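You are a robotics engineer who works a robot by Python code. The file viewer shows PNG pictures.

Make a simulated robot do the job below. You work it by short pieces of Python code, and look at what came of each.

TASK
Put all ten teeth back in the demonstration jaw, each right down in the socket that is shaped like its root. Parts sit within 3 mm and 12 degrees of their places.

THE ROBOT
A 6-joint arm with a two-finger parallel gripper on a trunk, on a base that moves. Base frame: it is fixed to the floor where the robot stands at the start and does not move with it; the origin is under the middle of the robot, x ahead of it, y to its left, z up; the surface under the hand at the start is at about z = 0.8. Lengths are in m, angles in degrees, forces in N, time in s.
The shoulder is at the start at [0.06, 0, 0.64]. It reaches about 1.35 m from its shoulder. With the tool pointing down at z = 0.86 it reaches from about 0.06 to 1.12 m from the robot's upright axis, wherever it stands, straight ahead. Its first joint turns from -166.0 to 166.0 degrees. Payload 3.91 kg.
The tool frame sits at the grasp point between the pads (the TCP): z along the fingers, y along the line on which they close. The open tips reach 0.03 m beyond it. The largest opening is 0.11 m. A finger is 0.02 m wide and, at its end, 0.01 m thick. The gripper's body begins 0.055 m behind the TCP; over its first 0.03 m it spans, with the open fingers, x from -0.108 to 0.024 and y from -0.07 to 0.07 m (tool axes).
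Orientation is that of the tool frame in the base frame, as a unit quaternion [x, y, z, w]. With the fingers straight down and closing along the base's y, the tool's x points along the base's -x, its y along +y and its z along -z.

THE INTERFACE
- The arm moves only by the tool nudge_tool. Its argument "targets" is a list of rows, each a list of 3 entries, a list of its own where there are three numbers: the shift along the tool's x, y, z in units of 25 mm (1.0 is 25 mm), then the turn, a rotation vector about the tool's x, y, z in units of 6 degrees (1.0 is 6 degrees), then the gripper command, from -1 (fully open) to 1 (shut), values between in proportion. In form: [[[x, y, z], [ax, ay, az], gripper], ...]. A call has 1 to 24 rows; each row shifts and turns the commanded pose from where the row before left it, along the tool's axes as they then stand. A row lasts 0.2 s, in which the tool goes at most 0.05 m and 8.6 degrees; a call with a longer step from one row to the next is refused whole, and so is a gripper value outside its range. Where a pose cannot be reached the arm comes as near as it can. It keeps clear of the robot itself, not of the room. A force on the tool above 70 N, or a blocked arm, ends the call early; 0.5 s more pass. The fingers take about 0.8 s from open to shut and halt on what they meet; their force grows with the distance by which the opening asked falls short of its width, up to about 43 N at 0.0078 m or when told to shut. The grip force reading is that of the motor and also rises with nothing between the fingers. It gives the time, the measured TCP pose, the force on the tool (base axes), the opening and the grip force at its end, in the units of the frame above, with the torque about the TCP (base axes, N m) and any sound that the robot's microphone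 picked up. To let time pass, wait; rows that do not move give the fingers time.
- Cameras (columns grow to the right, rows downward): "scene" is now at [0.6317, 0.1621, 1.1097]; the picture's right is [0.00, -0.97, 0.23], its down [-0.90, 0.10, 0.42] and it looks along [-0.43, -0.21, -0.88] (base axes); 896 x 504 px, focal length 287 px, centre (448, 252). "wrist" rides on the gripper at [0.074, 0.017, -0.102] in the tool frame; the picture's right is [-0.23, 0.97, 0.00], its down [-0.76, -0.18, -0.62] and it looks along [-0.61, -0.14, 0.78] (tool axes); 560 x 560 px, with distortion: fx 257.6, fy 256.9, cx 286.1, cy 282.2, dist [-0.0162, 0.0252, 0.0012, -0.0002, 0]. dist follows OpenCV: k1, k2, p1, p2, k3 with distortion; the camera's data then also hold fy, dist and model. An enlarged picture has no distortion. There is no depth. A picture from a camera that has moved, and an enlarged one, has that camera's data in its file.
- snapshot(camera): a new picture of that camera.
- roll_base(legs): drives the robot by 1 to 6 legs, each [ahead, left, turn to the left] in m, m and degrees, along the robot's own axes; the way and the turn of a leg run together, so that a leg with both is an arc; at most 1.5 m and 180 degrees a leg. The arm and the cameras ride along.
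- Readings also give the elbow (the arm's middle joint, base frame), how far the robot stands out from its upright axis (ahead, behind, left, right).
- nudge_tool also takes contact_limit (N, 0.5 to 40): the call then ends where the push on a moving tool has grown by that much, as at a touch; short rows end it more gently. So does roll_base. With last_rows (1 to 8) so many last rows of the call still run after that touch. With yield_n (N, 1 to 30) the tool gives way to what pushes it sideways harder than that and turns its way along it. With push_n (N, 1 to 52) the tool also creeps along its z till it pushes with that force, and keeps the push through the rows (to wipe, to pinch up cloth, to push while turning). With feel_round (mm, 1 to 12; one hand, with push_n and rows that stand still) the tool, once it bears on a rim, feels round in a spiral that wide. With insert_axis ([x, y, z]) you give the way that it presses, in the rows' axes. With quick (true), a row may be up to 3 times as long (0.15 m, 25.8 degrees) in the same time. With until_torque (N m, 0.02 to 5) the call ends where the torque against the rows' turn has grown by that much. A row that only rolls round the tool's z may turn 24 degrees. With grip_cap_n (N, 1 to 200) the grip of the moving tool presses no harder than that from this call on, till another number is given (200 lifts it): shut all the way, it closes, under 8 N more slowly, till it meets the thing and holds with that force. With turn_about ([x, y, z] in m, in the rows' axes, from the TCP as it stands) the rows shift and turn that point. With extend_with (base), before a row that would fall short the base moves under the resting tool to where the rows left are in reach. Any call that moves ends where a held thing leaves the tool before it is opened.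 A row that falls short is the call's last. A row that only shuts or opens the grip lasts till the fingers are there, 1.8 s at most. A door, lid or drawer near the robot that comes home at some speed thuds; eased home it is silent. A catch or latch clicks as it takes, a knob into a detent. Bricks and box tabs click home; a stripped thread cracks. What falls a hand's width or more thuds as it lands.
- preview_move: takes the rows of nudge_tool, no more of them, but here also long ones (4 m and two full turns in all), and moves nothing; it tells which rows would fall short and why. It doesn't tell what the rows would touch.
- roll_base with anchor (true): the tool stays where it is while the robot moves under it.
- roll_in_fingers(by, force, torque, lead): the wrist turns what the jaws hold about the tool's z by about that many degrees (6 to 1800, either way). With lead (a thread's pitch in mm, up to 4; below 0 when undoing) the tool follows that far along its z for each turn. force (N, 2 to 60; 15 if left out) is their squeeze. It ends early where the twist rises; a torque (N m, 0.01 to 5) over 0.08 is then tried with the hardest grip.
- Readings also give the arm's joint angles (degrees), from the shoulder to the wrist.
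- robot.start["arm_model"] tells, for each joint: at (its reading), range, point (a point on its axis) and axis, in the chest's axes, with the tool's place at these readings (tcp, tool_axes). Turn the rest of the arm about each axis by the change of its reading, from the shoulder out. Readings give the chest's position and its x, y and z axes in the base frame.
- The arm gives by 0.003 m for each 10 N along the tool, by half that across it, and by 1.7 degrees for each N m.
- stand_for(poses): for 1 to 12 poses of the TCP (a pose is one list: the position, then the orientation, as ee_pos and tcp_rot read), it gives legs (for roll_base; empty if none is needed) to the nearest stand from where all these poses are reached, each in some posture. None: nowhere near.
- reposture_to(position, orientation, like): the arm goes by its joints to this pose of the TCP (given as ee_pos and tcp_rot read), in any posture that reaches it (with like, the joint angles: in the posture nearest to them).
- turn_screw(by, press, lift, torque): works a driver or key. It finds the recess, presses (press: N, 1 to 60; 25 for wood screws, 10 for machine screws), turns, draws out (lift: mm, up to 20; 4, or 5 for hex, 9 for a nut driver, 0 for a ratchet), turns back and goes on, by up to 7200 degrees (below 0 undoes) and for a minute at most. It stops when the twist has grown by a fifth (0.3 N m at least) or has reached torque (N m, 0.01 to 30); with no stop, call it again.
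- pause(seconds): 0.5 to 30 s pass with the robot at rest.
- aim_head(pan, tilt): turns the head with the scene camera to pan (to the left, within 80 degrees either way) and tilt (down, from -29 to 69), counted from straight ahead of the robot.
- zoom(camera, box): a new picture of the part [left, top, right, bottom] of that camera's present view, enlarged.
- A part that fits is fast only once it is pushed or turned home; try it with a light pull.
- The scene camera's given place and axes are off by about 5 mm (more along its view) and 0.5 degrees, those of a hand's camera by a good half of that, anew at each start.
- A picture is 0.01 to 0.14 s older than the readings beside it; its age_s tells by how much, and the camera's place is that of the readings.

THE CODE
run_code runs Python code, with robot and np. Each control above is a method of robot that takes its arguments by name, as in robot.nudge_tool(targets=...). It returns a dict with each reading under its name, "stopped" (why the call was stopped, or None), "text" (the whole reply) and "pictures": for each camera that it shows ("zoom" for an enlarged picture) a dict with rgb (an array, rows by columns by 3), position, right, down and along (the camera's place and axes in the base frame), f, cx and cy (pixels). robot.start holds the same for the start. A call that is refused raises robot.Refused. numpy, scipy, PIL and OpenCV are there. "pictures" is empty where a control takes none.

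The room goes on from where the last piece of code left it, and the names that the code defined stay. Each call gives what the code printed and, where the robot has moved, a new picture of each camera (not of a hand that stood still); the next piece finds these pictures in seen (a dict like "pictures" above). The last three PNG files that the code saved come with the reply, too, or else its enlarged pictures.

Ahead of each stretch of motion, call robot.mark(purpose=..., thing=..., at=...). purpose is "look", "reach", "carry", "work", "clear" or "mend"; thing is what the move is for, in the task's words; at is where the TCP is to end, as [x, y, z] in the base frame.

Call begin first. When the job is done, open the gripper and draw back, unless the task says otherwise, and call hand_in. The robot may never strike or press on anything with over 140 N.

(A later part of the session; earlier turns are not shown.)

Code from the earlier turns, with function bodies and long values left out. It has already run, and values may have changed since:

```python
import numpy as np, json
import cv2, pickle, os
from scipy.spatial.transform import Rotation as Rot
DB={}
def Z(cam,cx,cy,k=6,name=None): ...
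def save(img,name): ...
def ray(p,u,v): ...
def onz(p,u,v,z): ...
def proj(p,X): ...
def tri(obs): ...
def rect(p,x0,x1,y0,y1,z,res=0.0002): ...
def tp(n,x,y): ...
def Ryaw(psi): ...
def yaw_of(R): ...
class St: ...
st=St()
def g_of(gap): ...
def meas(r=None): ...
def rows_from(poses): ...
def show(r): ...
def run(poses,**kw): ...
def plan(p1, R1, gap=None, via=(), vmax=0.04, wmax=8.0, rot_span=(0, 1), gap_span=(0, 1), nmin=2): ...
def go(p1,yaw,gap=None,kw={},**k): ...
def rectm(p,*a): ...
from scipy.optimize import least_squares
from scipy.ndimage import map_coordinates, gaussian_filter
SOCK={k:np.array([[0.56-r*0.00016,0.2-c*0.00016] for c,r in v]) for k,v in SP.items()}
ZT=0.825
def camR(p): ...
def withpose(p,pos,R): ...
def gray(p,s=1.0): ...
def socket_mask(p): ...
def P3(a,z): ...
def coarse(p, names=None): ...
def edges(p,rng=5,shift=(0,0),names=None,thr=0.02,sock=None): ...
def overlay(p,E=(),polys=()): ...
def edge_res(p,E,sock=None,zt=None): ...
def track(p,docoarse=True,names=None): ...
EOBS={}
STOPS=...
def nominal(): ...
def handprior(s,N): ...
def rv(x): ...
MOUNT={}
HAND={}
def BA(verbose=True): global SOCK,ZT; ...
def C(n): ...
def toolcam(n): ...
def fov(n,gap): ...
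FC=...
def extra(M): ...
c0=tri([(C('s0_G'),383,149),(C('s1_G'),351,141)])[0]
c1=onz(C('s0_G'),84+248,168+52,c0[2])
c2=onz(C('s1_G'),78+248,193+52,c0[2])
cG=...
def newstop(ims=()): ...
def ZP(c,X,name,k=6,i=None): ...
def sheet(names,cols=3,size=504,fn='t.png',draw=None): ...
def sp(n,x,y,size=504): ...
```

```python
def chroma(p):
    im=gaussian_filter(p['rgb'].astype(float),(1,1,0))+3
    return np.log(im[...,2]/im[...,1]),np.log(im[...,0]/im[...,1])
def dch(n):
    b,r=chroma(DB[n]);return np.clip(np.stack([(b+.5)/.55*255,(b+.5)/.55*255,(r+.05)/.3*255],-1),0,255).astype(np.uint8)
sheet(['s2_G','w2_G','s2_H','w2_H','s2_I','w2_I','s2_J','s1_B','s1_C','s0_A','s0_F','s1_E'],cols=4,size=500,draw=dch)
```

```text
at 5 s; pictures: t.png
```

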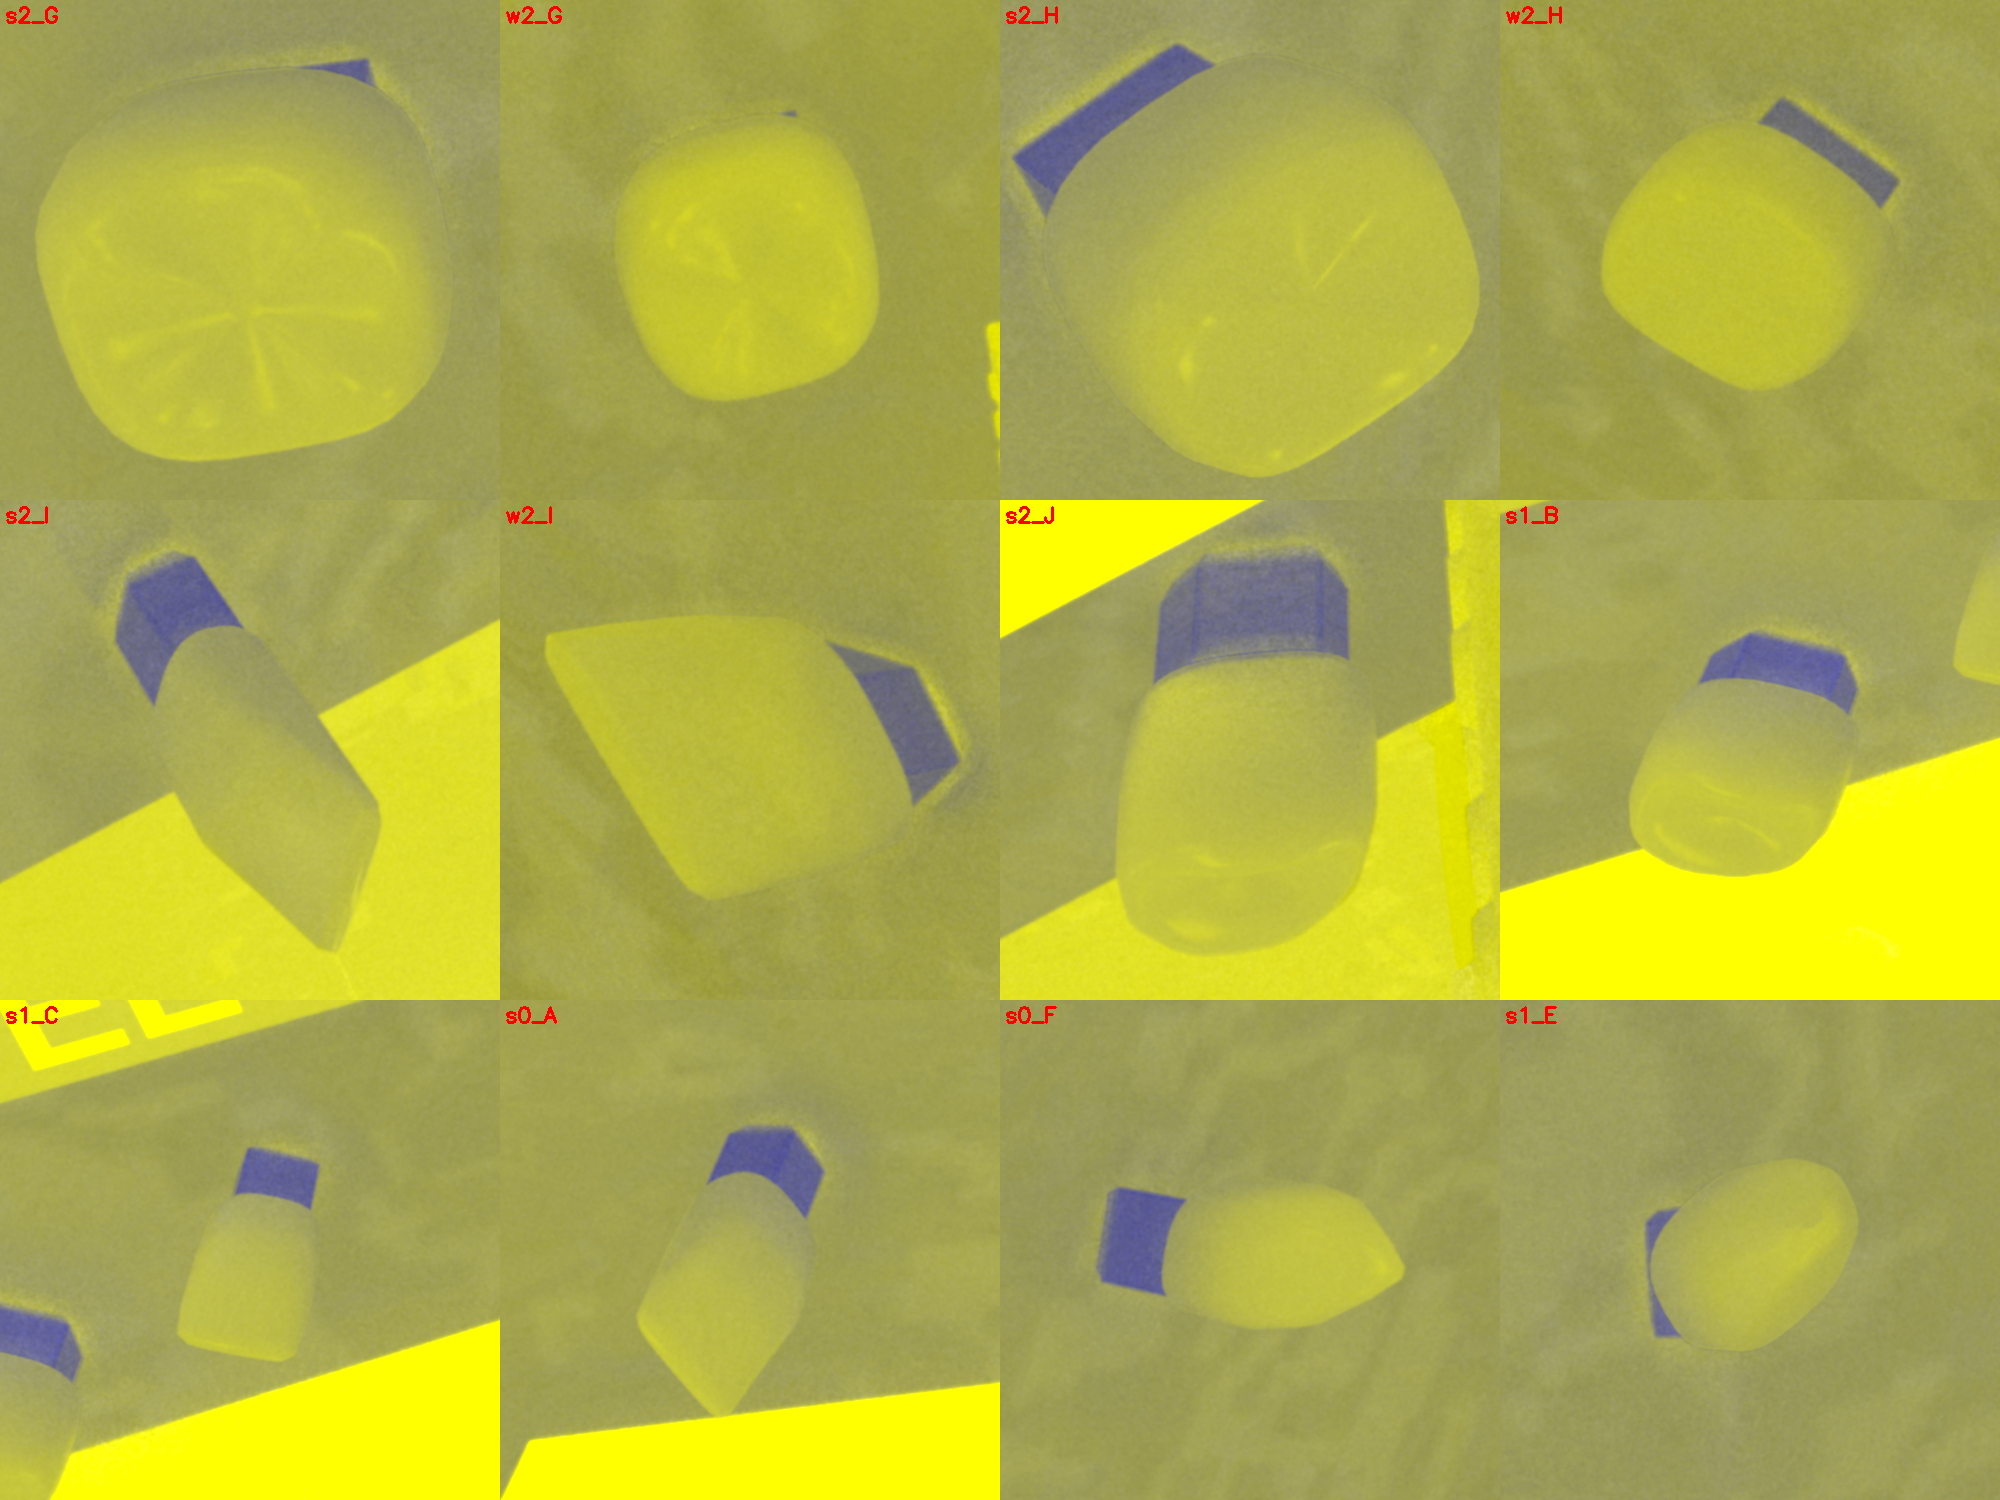

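```python
def sockframe(k):
    V=SOCK[k];E=np.roll(V,-1,0)-V;L=np.linalg.norm(E,axis=1);ang=np.degrees(np.arctan2(E[:,1],E[:,0]))
    out={'L5':96.5,'L4':109,'L3':122,'L2':138.5,'L1':161,'R1':191,'R2':214,'R3':230,'R4':243.5,'R5':256}[k]
    P=RP[int(k[1])]*1e-3
    def f(x):
        Q=P@rot2(x[2]).T+x[:2];return np.concatenate([Q[np.linalg.norm(Q-v,axis=1).argmin()]-v for v in V])*1e3
    s=least_squares(f,[*V.mean(0),out-90],x_scale=[1e-3,1e-3,1]);return s.x,np.abs(s.fun).max()
def rot2(a): a=np.radians(a);return np.array([[np.cos(a),-np.sin(a)],[np.sin(a),np.cos(a)]])
# socket outlines, x along the arch, y outward, counter-clockwise, mm, centred on the bounding box
RP={1:np.array([[-4.8,-4.43],[4.8,-4.43],[8.69,4.43],[-8.69,4.43]]),2:np.array([[-5.96,-4.7],[5.96,-4.7],[5.96,.92],[2.7,4.7],[-2.7,4.7],[-5.96,.92]]),
3:np.array([[-8.24,-6.7],[8.24,-6.7],[1.27,6.7],[-1.27,6.7]]),4:np.array([[-7.26,-6.46],[7.26,-6.46],[11.57,0],[7.26,6.46],[-7.26,6.46],[-11.57,0]]),5:np.array([[-1,-1],[1,-1],[1,1],[-1,1]])*9.94}
for k in SOCK: print(k,sockframe(k))
def inset(V,c):
    E=np.roll(V,-1,0)-V;n=np.c_[E[:,1],-E[:,0]]/np.linalg.norm(E,axis=1)[:,None];d=(n*V).sum(1)-c
    return np.array([np.linalg.solve([n[i-1],n[i]],[d[i-1],d[i]]) for i in range(len(V))])
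FR=np.array([0,.15,.35,.55,.75,.9,1.])
def shape0(a,b,n,hr,hc): return np.r_[0.7,1.5,0.8,hr,hc,n,0.,a,b]
SH={5:shape0([10.5,12,13,13,12.5,11,9],[10.5,12,13,13,12.5,11,9],3.,13,22),4:shape0([11,12,13,13,12.5,11,9],[7,8,9,9,8.5,7.5,6],3.,13,22),
3:shape0([8,9,9.5,9.5,8,4,1],[7,7.5,7.5,6.5,4.5,2.5,1],2.5,13,28),2:shape0([6,7,7.5,7.5,7.5,7.3,7],[5,5.5,5.5,4.5,3,2,1],3.,13,26),1:shape0([8,9,10,10,10,10,9.5],[5,5.5,5.5,4.5,3,2,1],3.,13,26)}
SH0={k:v.copy() for k,v in SH.items()}
TH=np.linspace(0,2*np.pi,48,endpoint=False)
def geom(t,s=None):
    s=SH[t] if s is None else s;c,hch,ich,hr,hc,n,yo=s[:7];a=s[7:14];b=s[14:21]
    V=inset(RP[t],c);Vb=inset(RP[t],c+ich*0.6) if t!=3 else V*(1-ich/6)+[0,-1.9*ich/6]
    root=np.r_[P3(Vb,0),P3(V,hch),P3(V,hr)]
    cx=np.sign(np.cos(TH))*np.abs(np.cos(TH))**(2/n);sy=np.sign(np.sin(TH))*np.abs(np.sin(TH))**(2/n)
    crown=np.concatenate([np.c_[a[i]*cx,yo+b[i]*sy,np.full(len(TH),hr+hc*FR[i])] for i in range(len(FR))])
    return root*1e-3,crown*1e-3
def hull(U):
    h=cv2.convexHull(U.astype(np.float32),returnPoints=False)[:,0];return U[h]
def sdist(Hh,X):
    E=np.roll(Hh,-1,0)-Hh;L=np.linalg.norm(E,axis=1);ok=L>1e-6;n=np.c_[E[:,1],-E[:,0]][ok]/L[ok,None];A=Hh[ok]
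    n*=np.sign(((A-Hh.mean(0))*n).sum(1))[:,None]
    D=X@n.T-(A*n).sum(1);return D.max(1),n[D.argmax(1)]
def sil(p,t,pose,s=None):
    root,crown=geom(t,s);o,R=pose;return hull(proj(p,root@R.T+o)),hull(proj(p,crown@R.T+o))
FEAT={}
def feat(n):
    if n not in FEAT:
        im=gaussian_filter(DB[n]['rgb'].astype(np.float32),(1,1,0))+3
        FEAT[n]=(np.log(im.mean(2)),np.log(im[...,2]/im[...,0]))
    return FEAT[n]
def samples(Hh,step):
    Q=np.r_[Hh,Hh[:1]];s=np.r_[0,np.cumsum(np.linalg.norm(np.diff(Q,axis=0),axis=1))];u=np.arange(step/2,s[-1],step)
    X=np.c_[np.interp(u,s,Q[:,0]),np.interp(u,s,Q[:,1])];return X,sdist(Hh,X)[1]
def tedges(n,p,t,pose,rng,occ=None):
    Hr,Hc=sil(p,t,pose);lum,ch=feat(n);H,W=lum.shape;out=[]
    for kind,Hh in (('r',Hr),('c',Hc)):
        X,N=samples(Hh,6 if kind=='r' else 10);ok=(X[:,0]>rng+6)&(X[:,0]<W-rng-6)&(X[:,1]>rng+6)&(X[:,1]<H-rng-6)
        if kind=='r': ok&=sdist(Hc,X)[0]>5
        if occ is not None:
            for O in occ(p,kind): ok&=sdist(O,X)[0]>3
        pts=[];s=np.arange(-rng-4,rng+4.01,.5)
        for x,m in zip(X[ok],N[ok]):
            g=lambda F:np.mean([map_coordinates(F,[x[1]+s*m[1]+e*m[0]-.5,x[0]+s*m[0]-e*m[1]-.5],order=1) for e in(-2,0,2)],0)
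            l,c=g(lum),g(ch);dl,dc=np.gradient(l,.5),np.gradient(c,.5)
            d=np.maximum(dc,0) if kind=='r' else np.hypot(dl,1.5*dc)
            if kind=='r': d=gaussian_filter(d,1.5)
            w=d*np.exp(-.5*(s/(rng*1.2))**2);j=8+w[8:-8].argmax()
            if d[j]<(0.03 if kind=='r' else 0.012) or d[j]<d[j-1] or d[j]<d[j+1]:continue
            if kind=='r' and c[j-7]>-0.42:continue
            if kind=='c' and (c[j-7]<-0.42 or l[j-7]<4.45):continue
            pts.append(x+m*(s[j]+.25*(d[j-1]-d[j+1])/(d[j-1]-2*d[j]+d[j+1]-1e-12)))
        out.append(np.array(pts).reshape(-1,2))
    return out
TEETH={}
def tpose(x): return np.array([x[0],x[1],x[3]]),Rot.from_euler('z',x[2],degrees=True).as_matrix()
def fit_table(names,shape=True,rngs=(14,9,6,4),views=None):
    t=TEETH[names[0]]['t'];V=[(k,n) for k in names for n in (views or TEETH[k]['views'])]
    for rng in rngs:
        E={n:tedges(n,C(n),t,tpose(TEETH[k]['x']),rng) for k,n in V};cams={n:C(n) for _,n in V};x0={k:np.array(TEETH[k]['x']) for k in names}
        stops=sorted({n[1:].split('_')[0] for _,n in V});keys=[(k,i) for k in names for i in stops]
        def un(x):
            P={k:x0[k]+x[4*j:4*j+4]*[1e-3,1e-3,1,1e-3] for j,k in enumerate(names)};o=4*len(names)
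            D={q:x[o+3*j:o+3*j+3]*1e-3 for j,q in enumerate(keys)};o+=3*len(keys)
            return P,D,(SH[t]+x[o:] if shape else SH[t])
        def f(x):
            P,D,s=un(x);r=[]
            for k,n in V:
                o,R=tpose(P[k]);o=o+D[(k,n[1:].split('_')[0])];Hr,Hc=sil(cams[n],t,(o,R),s);mm=np.linalg.norm(o-cams[n]['position'])/cams[n]['f']*1e3
                for Hh,X in zip((Hr,Hc),E[n]):
                    if len(X): r.append(sdist(Hh,X)[0]*mm/(0.1+mm))
            r=np.concatenate(r);r=np.sign(r)*np.sqrt(np.log1p(r*r))
            pr=[np.array([(P[k][3]-ZTAB)/0.0005 for k in names]),np.concatenate(list(D.values()))/0.0003]
            if shape: pr+=[(s-SH0[t])/np.r_[.5,.5,.5,2,4,.6,1.5,[2]*14],np.diff(s[7:14]-SH0[t][7:14],2)/.6,np.diff(s[14:21]-SH0[t][14:21],2)/.6]
            return np.concatenate([r]+pr)
        s=least_squares(f,np.zeros(4*len(names)+3*len(keys)+(21 if shape else 0)),diff_step=None,x_scale=1.,max_nfev=25)
        P,D,sh=un(s.x);SH[t]=sh.copy()
        for k in names:TEETH[k]['x']=P[k];TEETH[k]['D']={i:D[(k,i)] for i in stops};TEETH[k]['cost']=s.cost/len(s.fun)
    for n in E:LASTE[n]=E[n]
    for k in names:print(k,TEETH[k]['x'],{i:(d*1e3).round(1).tolist() for i,d in TEETH[k]['D'].items()},'cost %.3f n %d'%(s.cost/len(s.fun),len(s.fun)))
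    if shape:print(SH[t][:7].round(2),SH[t][7:14].round(1),SH[t][14:].round(1))
LASTE={};ZTAB=0.8000
def drawsil(n,p,t,pose):
    im=DB[n]['rgb'].copy();root,crown=geom(t);m=len(RP[t]);U=proj(p,root@pose[1].T+pose[0])
    for Hh,c in zip(sil(p,t,pose),((0,255,0),(0,200,255))):cv2.polylines(im,[((Hh-.5)*16).astype(np.int32)],True,c,1,cv2.LINE_AA,4)
    for u in U[m:2*m]:cv2.circle(im,(int(u[0]),int(u[1])),3,(255,0,255),1)
    for X in LASTE.get(n,()):
        for u in X:cv2.circle(im,(int(u[0]),int(u[1])),1,(255,0,0),-1)
    return im
def dt(n):
    k=n.split('_')[1][0];o,R=tpose(TEETH[k]['x']);o=o+TEETH[k].get('D',{}).get(n[1:].split('_')[0],0);return drawsil(n,C(n),TEETH[k]['t'],(o,R))
print(tri([(C(n),u,v) for n,u,v in (sp('s2_G',250,309),sp('w2_G',755,287))]),tri([(C(n),u,v) for n,u,v in (sp('s2_H',1314,301),sp('w2_H',233,790))]))
TEETH['G']=dict(t=5,x=[0.3568,-0.0955,-28,0.8],views=['s0_G','s1_G','w1_G','s2_G','w2_G']);TEETH['H']=dict(t=5,x=[0.3035,-0.195,2,0.8],views=['s0_H','s1_H','w1_H','s2_H','w2_H'])
import time;t0=time.time();fit_table(['G','H'],rngs=(22,14,9,6,4));print(time.time()-t0)
sheet(TEETH['G']['views']+TEETH['H']['views'],cols=4,size=500,draw=dt)
```

```text
L5 (array([0.5266, 0.1724, 6.5539]), np.float64(0.037736064120497126))
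L4 (array([ 0.4945,  0.1653, 18.8918]), np.float64(0.03963919524452297))
L3 (array([ 0.4693,  0.1542, 32.4119]), np.float64(0.04748131758153251))
L2 (array([ 0.4523,  0.1394, 48.2095]), np.float64(0.041350948418172884))
L1 (array([ 0.4407,  0.1197, 70.8603]), np.float64(0.07162558935630559))
R1 (array([  0.439 ,   0.0946, 101.245 ]), np.float64(0.03670378985576317))
R2 (array([  0.4478,   0.0734, 124.0826]), np.float64(0.03859249487835059))
R3 (array([  0.4626,   0.0565, 139.6959]), np.float64(0.03236032963337132))
R4 (array([  0.486 ,   0.0421, 153.2904]), np.float64(0.041288786682636136))
R5 (array([  0.5169,   0.0307, 165.7004]), np.float64(0.08017821827564081))
(array([ 0.3558, -0.0955,  0.8316]), [np.float64(2.6107012602819774e-05), np.float64(2.6107012602774943e-05)]) (array([ 0.3044, -0.1938,  0.831 ]), [np.float64(1.6371999787917145e-05), np.float64(1.6371999787905242e-05)])
G [  0.3564  -0.0956 -25.7122   0.8   ] {'0': [0.2, -0.0, -0.1], '1': [0.3, 0.2, 0.0], '2': [-0.5, -0.1, 0.1]} cost 0.132 n 623
H [ 0.3049 -0.1937  4.499   0.8   ] {'0': [0.0, -0.1, -0.1], '1': [0.4, 0.2, 0.1], '2': [-0.4, -0.1, 0.0]} cost 0.132 n 623
[ 0.63  1.5   0.8  13.47 21.26  2.84  0.24] [13.2 15.3 15.8 15.9 15.6 14.4 11.6] [13.  15.2 15.8 15.9 15.5 14.5 11.7]
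35.4741575717926
at 5 s; pictures: t.png
```

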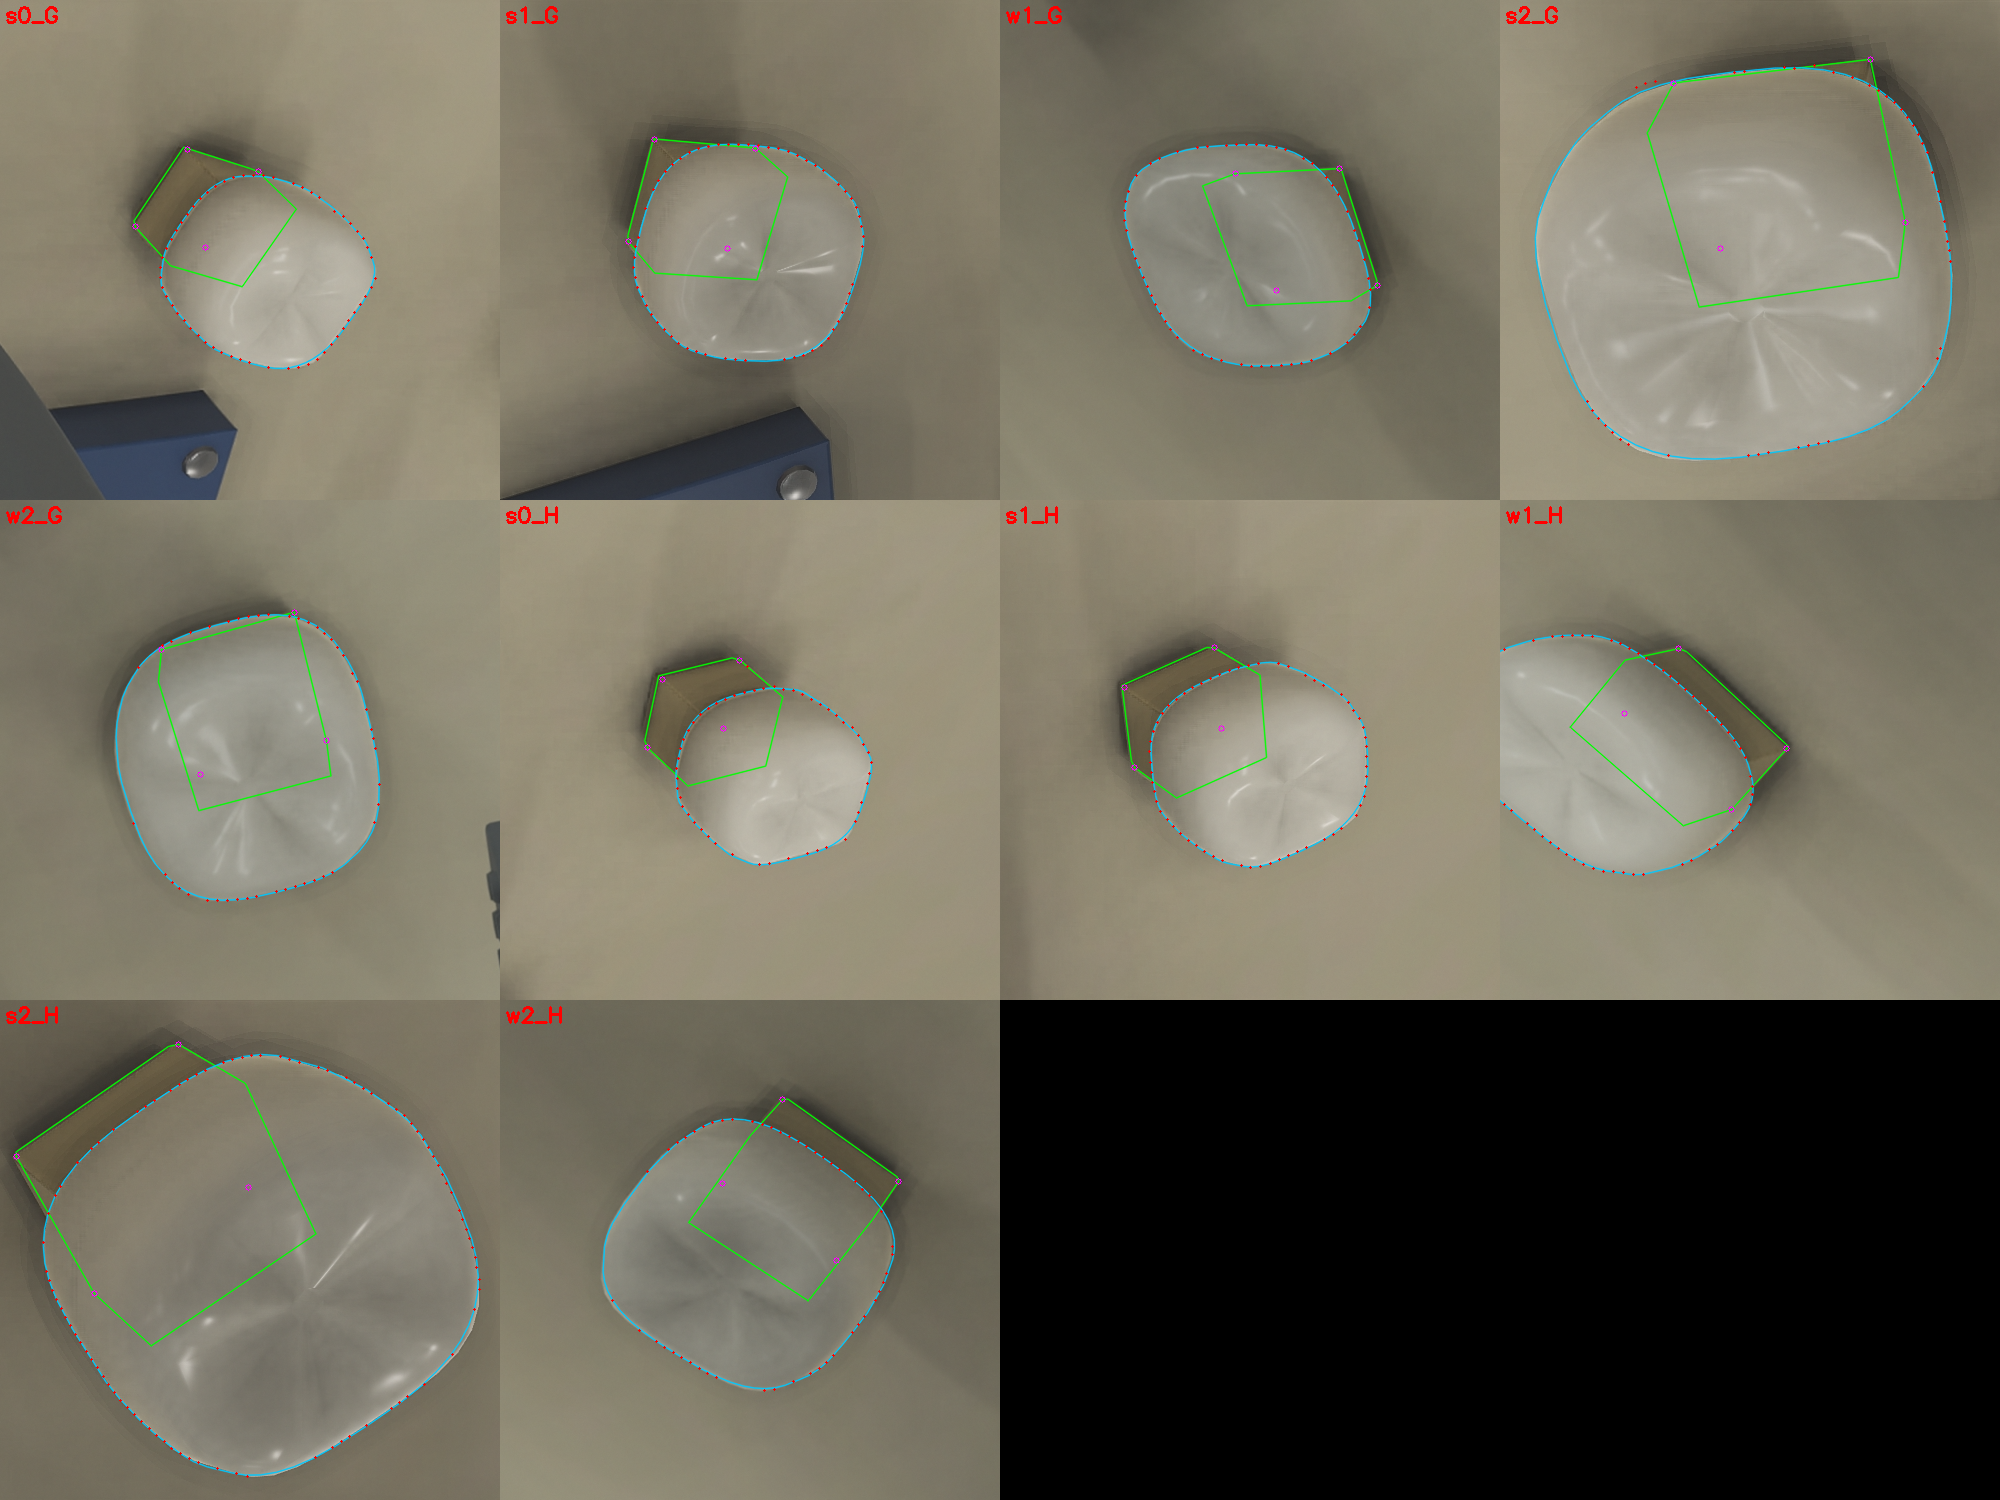

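```python
for n,(x,y0,y1) in {'s2_H':(196+110,80,120),'s2_J':(196+260,35,85),'w2_H':(28+340,150,190)}.items():
    l,c=feat(n);print(n,c[y0:y1:2,x].round(2),'\n',l[y0:y1:2,x].round(2))
print({n:[len(a) for a in LASTE[n]] for n in LASTE})
p=C('s1_R')
V=SOCK['R4']
for d in (0.012,0.013,0.014,0.015,0.016): print(d,proj(p,P3(V,ZT-d)).round(0).tolist())
save(cv2.resize(np.clip(p['rgb'][30:210,430:580].astype(float)*1.8,0,255).astype(np.uint8),None,fx=4,fy=4,interpolation=cv2.INTER_CUBIC),'a.png')
```

```text
s2_H [-0.17 -0.17 -0.17 -0.19 -0.24 -0.28 -0.34 -0.37 -0.4  -0.41 -0.42 -0.42 -0.42 -0.42 -0.41 -0.41 -0.41 -0.41 -0.41 -0.41] 
 [4.07 4.06 4.04 4.02 4.08 4.2  4.32 4.46 4.48 4.5  4.5  4.5  4.49 4.48 4.48 4.47 4.46 4.45 4.44 4.43]
s2_J [-0.25 -0.25 -0.23 -0.21 -0.2  -0.19 -0.19 -0.2  -0.21 -0.24 -0.25 -0.26 -0.27 -0.29 -0.31 -0.32 -0.33 -0.35 -0.35 -0.34 -0.35 -0.36 -0.36 -0.36 -0.37] 
 [4.32 4.27 4.22 4.15 4.1  4.06 4.02 4.01 4.04 3.89 3.87 3.9  3.96 4.02 4.07 4.16 4.27 4.27 4.28 4.28 4.28 4.28 4.29 4.31 4.31]
w2_H [-0.19 -0.18 -0.15 -0.14 -0.14 -0.15 -0.18 -0.22 -0.27 -0.3  -0.33 -0.35 -0.35 -0.35 -0.34 -0.34 -0.35 -0.34 -0.34 -0.34] 
 [4.2  4.13 4.07 4.02 3.98 3.94 3.98 4.1  4.19 4.3  4.35 4.38 4.38 4.37 4.37 4.37 4.37 4.37 4.36 4.35]
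{'s0_G': [0, 57], 's1_G': [0, 60], 'w1_G': [0, 57], 's2_G': [0, 46], 'w2_G': [0, 45], 's0_H': [1, 50], 's1_H': [0, 60], 'w1_H': [0, 55], 's2_H': [0, 91], 'w2_H': [0, 50]}
0.012 [[479.0, 60.0], [521.0, 41.0], [563.0, 74.0], [562.0, 159.0], [522.0, 177.0], [481.0, 147.0]]
0.013 [[481.0, 60.0], [523.0, 41.0], [564.0, 74.0], [563.0, 157.0], [523.0, 176.0], [482.0, 146.0]]
0.014 [[482.0, 59.0], [524.0, 40.0], [565.0, 73.0], [564.0, 156.0], [524.0, 175.0], [484.0, 145.0]]
0.015 [[484.0, 58.0], [525.0, 39.0], [566.0, 72.0], [565.0, 155.0], [526.0, 174.0], [485.0, 144.0]]
0.016 [[485.0, 58.0], [527.0, 39.0], [567.0, 71.0], [566.0, 154.0], [527.0, 172.0], [486.0, 143.0]]
at 5 s; pictures: a.png
```

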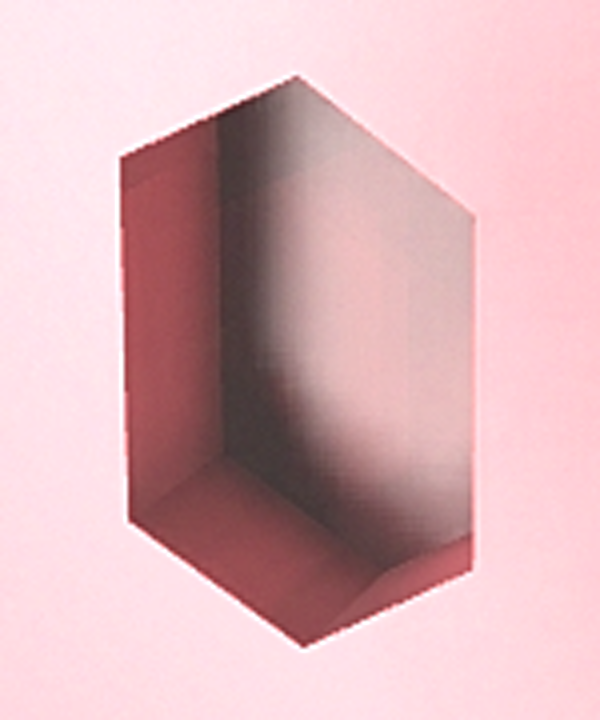

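```python
import inspect
def tedges(n,p,t,pose,rng,occ=None):
    Hr,Hc=sil(p,t,pose);lum,ch=feat(n);H,W=lum.shape;out=[]
    for kind,Hh in (('r',Hr),('c',Hc)):
        X,N=samples(Hh,6 if kind=='r' else 10);ok=(X[:,0]>rng+6)&(X[:,0]<W-rng-6)&(X[:,1]>rng+6)&(X[:,1]<H-rng-6)
        if kind=='r': ok&=sdist(Hc,X)[0]>5
        if occ is not None:
            for O in occ(p,kind): ok&=sdist(O,X)[0]>3
        pts=[];s=np.arange(-rng-5,rng+5.01,.5)
        for x,m in zip(X[ok],N[ok]):
            g=lambda F:np.mean([map_coordinates(F,[x[1]+s*m[1]+e*m[0]-.5,x[0]+s*m[0]-e*m[1]-.5],order=1) for e in(-2,0,2)],0)
            l,c=g(lum),g(ch);dl,dc=np.gradient(l,.5),np.gradient(c,.5)
            d=np.hypot(dl,2.5*dc) if kind=='r' else np.hypot(dl,1.5*dc)
            w=d*np.exp(-.5*(s/(rng*1.2))**2);j=10+w[10:-10].argmax()
            if d[j]<(0.03 if kind=='r' else 0.012) or d[j]<d[j-1] or d[j]<d[j+1]:continue
            if kind=='r' and (c[j-9]>-0.29 or c[j-9]<-0.6 or l[j-9]<4.1):continue
            if kind=='c' and (c[j-7]<-0.32 or l[j-7]<4.45):continue
            pts.append(x+m*(s[j]+.25*(d[j-1]-d[j+1])/(d[j-1]-2*d[j]+d[j+1]-1e-12)))
        out.append(np.array(pts).reshape(-1,2))
    return out
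SH0[5]=SH[5].copy()
fit_table(['G','H'],rngs=(5,3));print({n:[len(a) for a in LASTE[n]] for n in LASTE})
def rebase(h=None):
    h=h or HAND[st.i];st.p=h[0].copy();st.R=h[1].copy();y=yaw_of(h[1]);st.yaw=y+360*np.round((st.yaw-y)/360)
rebase()
x=TEETH['G']['x'];d=TEETH['G']['D']['2']
r=go([x[0]+d[0],x[1]+d[1],0.8485],float(x[2]),0.044,vmax=0.02)
```

```text
G [  0.3565  -0.0954 -25.4319   0.8004] {'0': [0.1, -0.0, -0.1], '1': [0.3, 0.2, 0.1], '2': [-0.4, -0.2, 0.1]} cost 0.086 n 669
H [ 0.3049 -0.1935  4.2776  0.8003] {'0': [0.0, -0.1, -0.1], '1': [0.3, 0.2, 0.1], '2': [-0.3, -0.0, 0.1]} cost 0.086 n 669
[ 0.53  0.92  1.54 13.18 21.18  2.85  0.06] [13.2 15.4 15.8 15.9 15.5 14.4 11.4] [13.1 15.2 15.7 15.8 15.5 14.4 11.6]
{'s0_G': [29, 51], 's1_G': [10, 53], 'w1_G': [9, 48], 's2_G': [2, 31], 'w2_G': [0, 26], 's0_H': [32, 47], 's1_H': [21, 55], 'w1_H': [26, 47], 's2_H': [14, 66], 'w2_H': [12, 39]}
t 6.9 pos [ 0.3553 -0.0953  0.8494] yaw -25.54 tilt [-0.03 -0.11] err mm [-0.9  0.3  0.9] F [0.2, 0.4, 1.0] T [0.0, 0.0, -0.02] gap 0.0452 gf 0.1 stop None
at 7 s; pictures: scene, wrist
```

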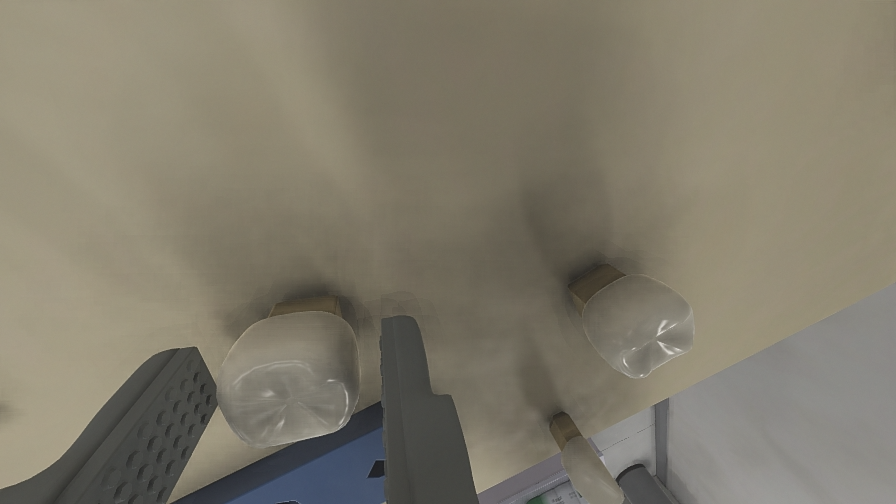

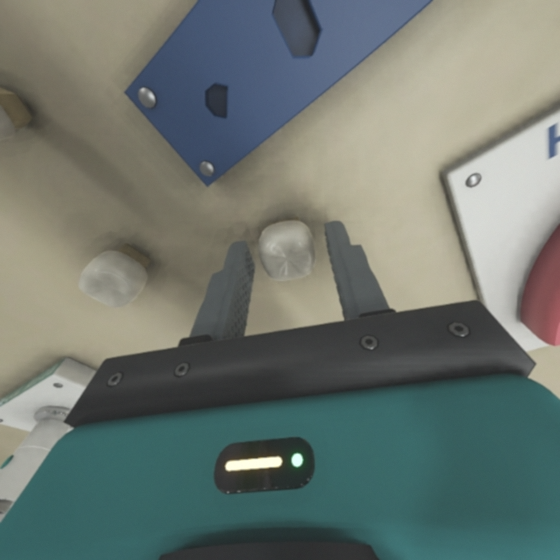

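```python
def fingers(gap):
    out=[]
    for s in (-1,1):
        out.append(np.array([[x,s*(gap/2+y),z] for x in(-.0108,.0108) for y in(-.0005,.0105) for z in(-.06,.031)]))
        out.append(np.array([[x,s*(gap/2+y),z] for x in(-.0108,.0108) for y in(-.0005,.017) for z in(-.06,.008)]))
    return out
def occ_f(gap):
    def o(p,kind):
        L=[]
        for F in fingers(gap):
            F=F.copy();
            if p['position'][0]<0: F[:,2]=np.maximum(F[:,2],-0.03)
            if F[0,1]*p['position'][1]>0 : L.append(hull(proj(p,F)))
        return L
    return o
def fit_hand(k,names,pose0,gap,rngs=(16,10,6,4),sig=(5,5,5,4,4,8),pr=True):
    t=TEETH[k]['t'];cams={n:toolcam(n) for n in names};piv=np.array([0,0,0.022]);c0=pose0[0]+pose0[1]@piv;x=np.zeros(6)
    def P(x):
        R=rv(x[3:])@pose0[1];return c0+x[:3]*1e-3-R@piv,R
    for rng in rngs:
        E={n:tedges(n,cams[n],t,P(x),rng,occ_f(gap)) for n in names}
        def f(x):
            r=[]
            for n in names:
                mm=np.linalg.norm(c0-cams[n]['position'])/cams[n]['f']*1e3
                for Hh,X,w in zip(sil(cams[n],t,P(x)),E[n],(1,.6)):
                    if len(X): r.append(sdist(Hh,X)[0]*mm/(0.08+mm+(rng>6)*0.3)*w)
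            r=np.concatenate(r);return np.r_[np.sign(r)*np.sqrt(np.log1p(r*r)),x/sig]
        s=least_squares(f,x,max_nfev=30);x=s.x
    LASTE.update(E);o,R=P(x)
    if pr: print('in hand: root end',(o*1e3).round(2),'grip pt',((o+R@piv)*1e3).round(2),'lean x,y deg',np.degrees(R[:2,2]).round(2),'yaw in tool %.2f'%np.degrees(np.arctan2(R[1,0],R[0,0])),'sd',np.sqrt(np.diag(np.linalg.inv(s.jac.T@s.jac))).round(2),'cost %.3f'%(s.cost/len(s.fun)),[[len(a) for a in E[n]] for n in names])
    return o,R
def w2t(pose,h=None):
    h=h or HAND[st.i];return h[1].T@(pose[0]-h[0]),h[1].T@pose[1]
def t2w(pose,h=None):
    h=h or HAND[st.i];return h[0]+h[1]@pose[0],h[1]@pose[1]
def look_hand(k,pose0,ks=3.0,**kw):
    X=t2w(pose0);c=X[0]+X[1]@[0,0,0.016]
    names=[ZP('s',c,k+'h',ks),ZP('w',c,k+'h',6)];gap=st.r['finger_gap']
    P=fit_hand(k,names,pose0,gap,**kw)
    return P,names
def show_hand(k,names,P,fn='t.png'):
    A=[drawsil(n,toolcam(n),TEETH[k]['t'],P) for n in names];save(np.hstack([A[0][:,148:748],A[1][28:532]]),fn)
newstop();print(HAND[st.i][0])
P,names=look_hand('G',w2t(tpose(TEETH['G']['x'])));show_hand('G',names,P)
print(t2w(P)[0])
for c in 's': 
    for k,X in (('H',[0.305,-0.1935,0.818]),): TEETH[k]['views'].append(ZP(c,X,k,3.5))
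_=Z('scene',585,455,4.5,'s3_I')
```

```text
[ 0.3559 -0.0958  0.8492]
in hand: root end [ 0.04 -0.09 48.35] grip pt [ 0.02 -0.24 26.35] lean x,y deg [-0.05 -0.41] yaw in tool 179.70 sd [0.03 0.03 0.04 0.15 0.15 0.23] cost 0.051 [[41, 94], [33, 90]]
[ 0.3558 -0.0958  0.8009]
at 7 s; pictures: t.png
```

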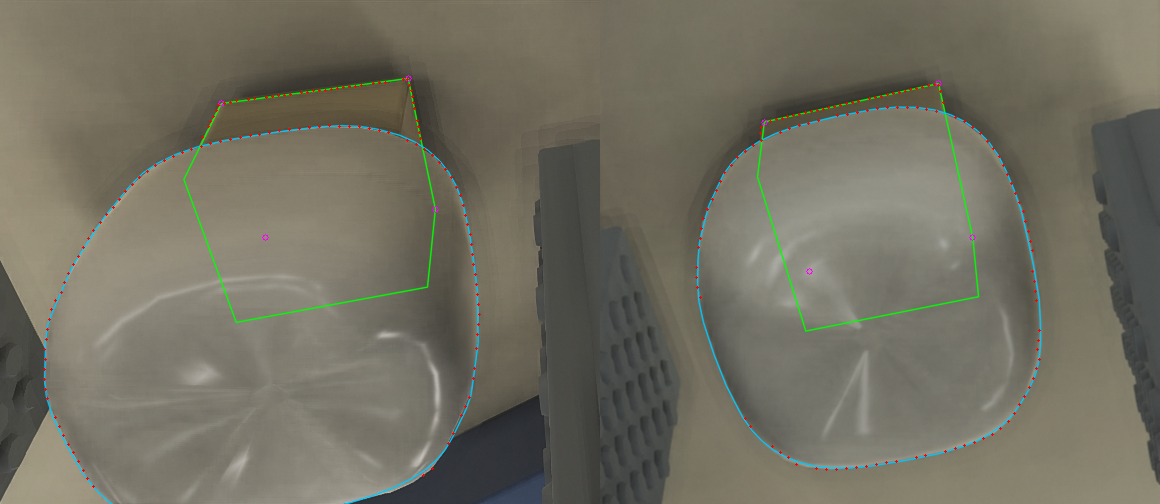

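```python
SF={k:sockframe(k)[0] for k in SOCK}
rebase()
r=run([(st.p,st.R,0.0)],grip_cap_n=22)
if 0.027<r['finger_gap']<0.034:
    s=SF['R5'];robot.mark(purpose='carry',thing='tooth (square root)',at=[s[0],s[1],0.866])
    r=go([s[0],s[1],0.889],float(s[2]-180),via=[[st.p[0],st.p[1],0.925],[s[0],s[1],0.925]],rot_span=(.2,.85))
    newstop();PG=P
    P,names=look_hand('G',P);show_hand('G',names,P)
```

```text
t 7.9 pos [ 0.3557 -0.0957  0.8486] yaw -25.54 tilt [-0.16 -0.2 ] err mm [-0.2  0.1 -0.6] F [0.1, -0.5, 0.8] T [0.02, 0.01, -0.03] gap 0.0306 gf 18.8 stop None
t 10.3 pos [0.5167 0.0331 0.8884] yaw -14.14 tilt [-0.24 -0.09] err mm [-0.2  2.4 -0.6] F [0.2, 0.3, 0.3] T [-0.02, 0.01, 0.03] gap 0.0306 gf 18.7 stop None
in hand: root end [-0.55  0.1  49.  ] grip pt [-0.21  0.04 27.  ] lean x,y deg [ 0.9  -0.17] yaw in tool 179.78 sd [0.04 0.04 0.04 0.17 0.17 0.25] cost 0.065 [[49, 60], [33, 50]]
at 10 s; pictures: scene, wrist, t.png
```

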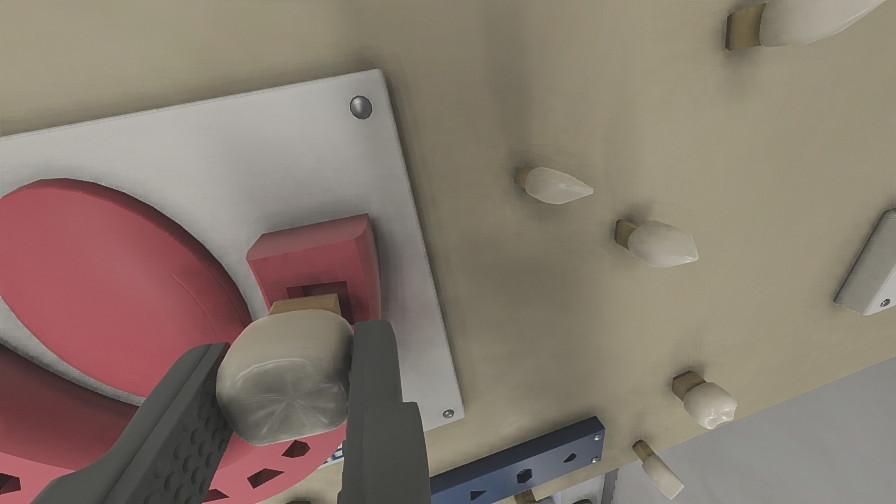

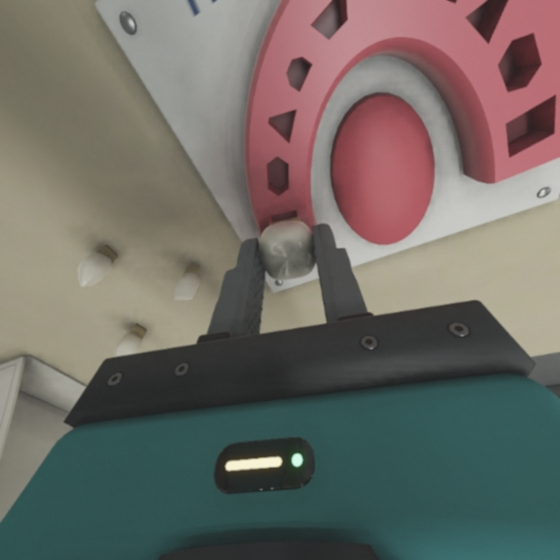

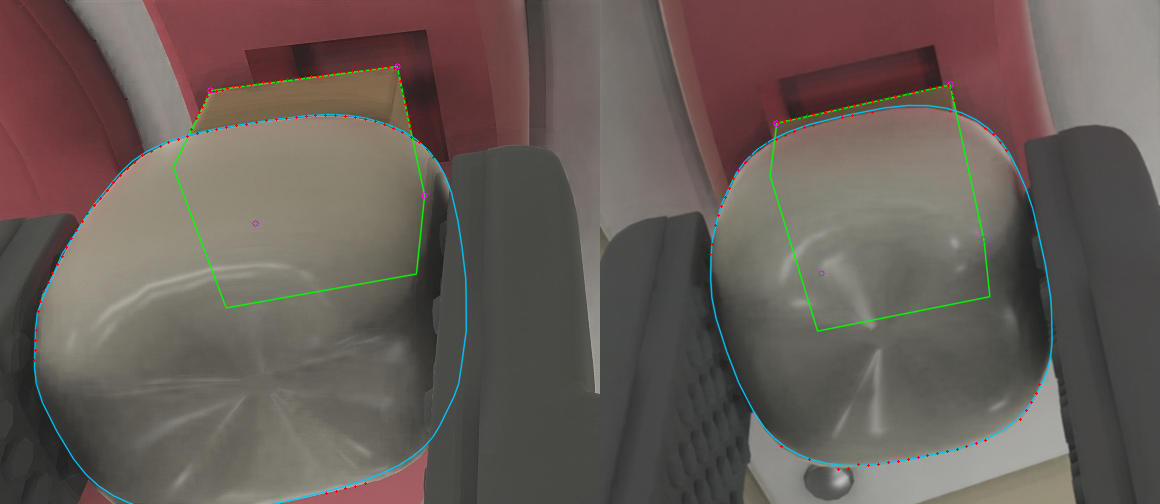

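```python
PLACED={}
def vis_edges(n,p,rng,held=None,gap=None,shift=(0,0)):
    E=edges(p,rng,shift,names=[k for k in SOCK if k not in PLACED]);O=[];tc=toolcam(n)
    if not E: return E
    for F in fingers(gap or st.r['finger_gap']):
        F=F.copy()
        if n[0]=='s':F[:,2]=np.maximum(F[:,2],-0.03)
        O.append(hull(proj(tc,F)))
    if held: O+=list(sil(tc,TEETH[held[0]]['t'],held[1]))
    for k,(kk,pose) in PLACED.items():
        if (pose[0]-p['position'])@p['along']>0.04: O.append(sil(p,TEETH[kk]['t'],pose)[1])
    X=np.array([e[2:] for e in E]);ok=np.ones(len(E),bool)
    for o in O: ok&=sdist(o,X)[0]>5
    return [e for e,g in zip(E,ok) if g]
def locate(names,held=None,rngs=(14,9,5,3),pr=True):
    i=st.i;h0=handprior(STOPS[i],nominal());x=np.zeros(6)
    def H(x):return h0[0]+x[:3]*1e-3,rv(x[3:])@h0[1]
    def cam(n,x):h=H(x);m=MOUNT[n[0]];return withpose(DB[n],h[0]+h[1]@m[0],h[1]@m[1])
    for n in names:gray(DB[n])
    for rng in rngs:
        E={n:vis_edges(n,cam(n,x),rng,held) for n in names}
        def f(x):
            r=np.concatenate([edge_res(cam(n,x),E[n]) for n in names])/(0.6+rng/6);return np.r_[np.sign(r)*np.sqrt(np.log1p(r*r)),x[:3]/1.,x[3:]/.25]
        s=least_squares(f,x);x=s.x
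    HAND[i]=H(x);EOBS.update(E);STOPS[i]['ims']=[n for n in names if E[n]]
    if pr:print('hand',HAND[i][0],'yaw %.2f'%yaw_of(HAND[i][1]),'tilt',np.degrees(HAND[i][1][:2,2]).round(2),'corr',x.round(2),'sd',np.sqrt(np.diag(np.linalg.inv(s.jac.T@s.jac))).round(2),{n:(len(E[n]),round(float(np.median(np.abs(edge_res(cam(n,x),E[n])))),2)) for n in names if E[n]})
Z('wrist',310,110,2.6,'w4_a');Z('wrist',470,100,3,'w4_b');Z('scene',240,465,4,'s4_a')
locate(['w4_a','w4_b','s4_a','s4_Gh','w4_Gh'],('G',P))
def rel(P,k):
    o,R=t2w(P);s=SF[k];a=np.degrees(np.arctan2(R[1,0],R[0,0]));sym={5:90,4:180}.get(int(k[1]),360)
    da=(a-s[2]+sym/2)%sym-sym/2
    print('root end minus socket mm',((o-[s[0],s[1],ZT])*1e3).round(2),'yaw %.2f'%da,'lean',np.degrees(R[:2,2]).round(2));return da
rel(P,'R5')
for k,X in (('D',[0.53,-0.066,0.818]),('E',[0.484,-0.122,0.818]),('F',[0.567,-0.175,0.812])): ZP('s',X,k,5);ZP('w',X,k,6)
BA();SF={k:sockframe(k)[0] for k in SOCK};P=fit_hand('G',names,P,st.r['finger_gap'],rngs=(4,));rel(P,'R5')
sheet(['s4_D','s4_E','s4_F','w4_D','w4_E','w4_F'])
```

```text
hand [0.5177 0.0322 0.8888] yaw -14.14 tilt [-0. -0.] corr [ 0.79 -0.07  0.11  0.   -0.1   0.  ] sd [0.05 0.04 0.06 0.03 0.03 0.02] {'w4_a': (116, 0.14), 'w4_b': (85, 0.11), 's4_a': (75, 0.19), 's4_Gh': (15, 0.33), 'w4_Gh': (8, 0.39)}
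root end minus socket mm [1.29 1.52 7.14] yaw 0.38 lean [-0.91  0.06]
mount [ 3.37 -5.05 -1.33  0.02  0.06  0.08  3.98  1.04 -0.81 -0.09 -0.22  0.01] ZT 0.8327222939403777
0 [-0.13 -0.03  0.06 -0.01 -0.01  0.02] vs ee [-1.21 -0.01  0.05]
1 [ 0.02  0.08 -0.13  0.   -0.01 -0.03] vs ee [ 0.01 -0.05 -0.21]
2 [0. 0. 0. 0. 0. 0.] vs ee [ 0.41  0.7  -0.01]
3 [0. 0. 0. 0. 0. 0.] vs ee [ 0.61 -0.25 -0.24]
4 [ 0.12 -0.05  0.08  0.01 -0.04 -0.01] vs ee [ 0.3  -0.86  0.41]
{'s0_L': 0.1, 's0_R': 0.1, 'w0_jaw': 0.23, 's1_R': 0.17, 's1_L': 0.14, 'w1_jaw': 0.31, 'w4_a': 0.2, 'w4_b': 0.1, 's4_a': 0.15, 's4_Gh': 0.2, 'w4_Gh': 0.24}
sd [0.46 0.38 0.69 0.07 0.07 0.16 0.46 0.39 0.74 0.07 0.08 0.16]
in hand: root end [-0.61  0.12 48.99] grip pt [-0.23  0.03 27.  ] lean x,y deg [ 0.97 -0.24] yaw in tool 179.73 sd [0.04 0.04 0.04 0.18 0.18 0.26] cost 0.059 [[47, 52], [33, 47]]
root end minus socket mm [1.3  1.51 7.09] yaw 0.43 lean [-0.93  0.  ]
at 10 s; pictures: t.png
```

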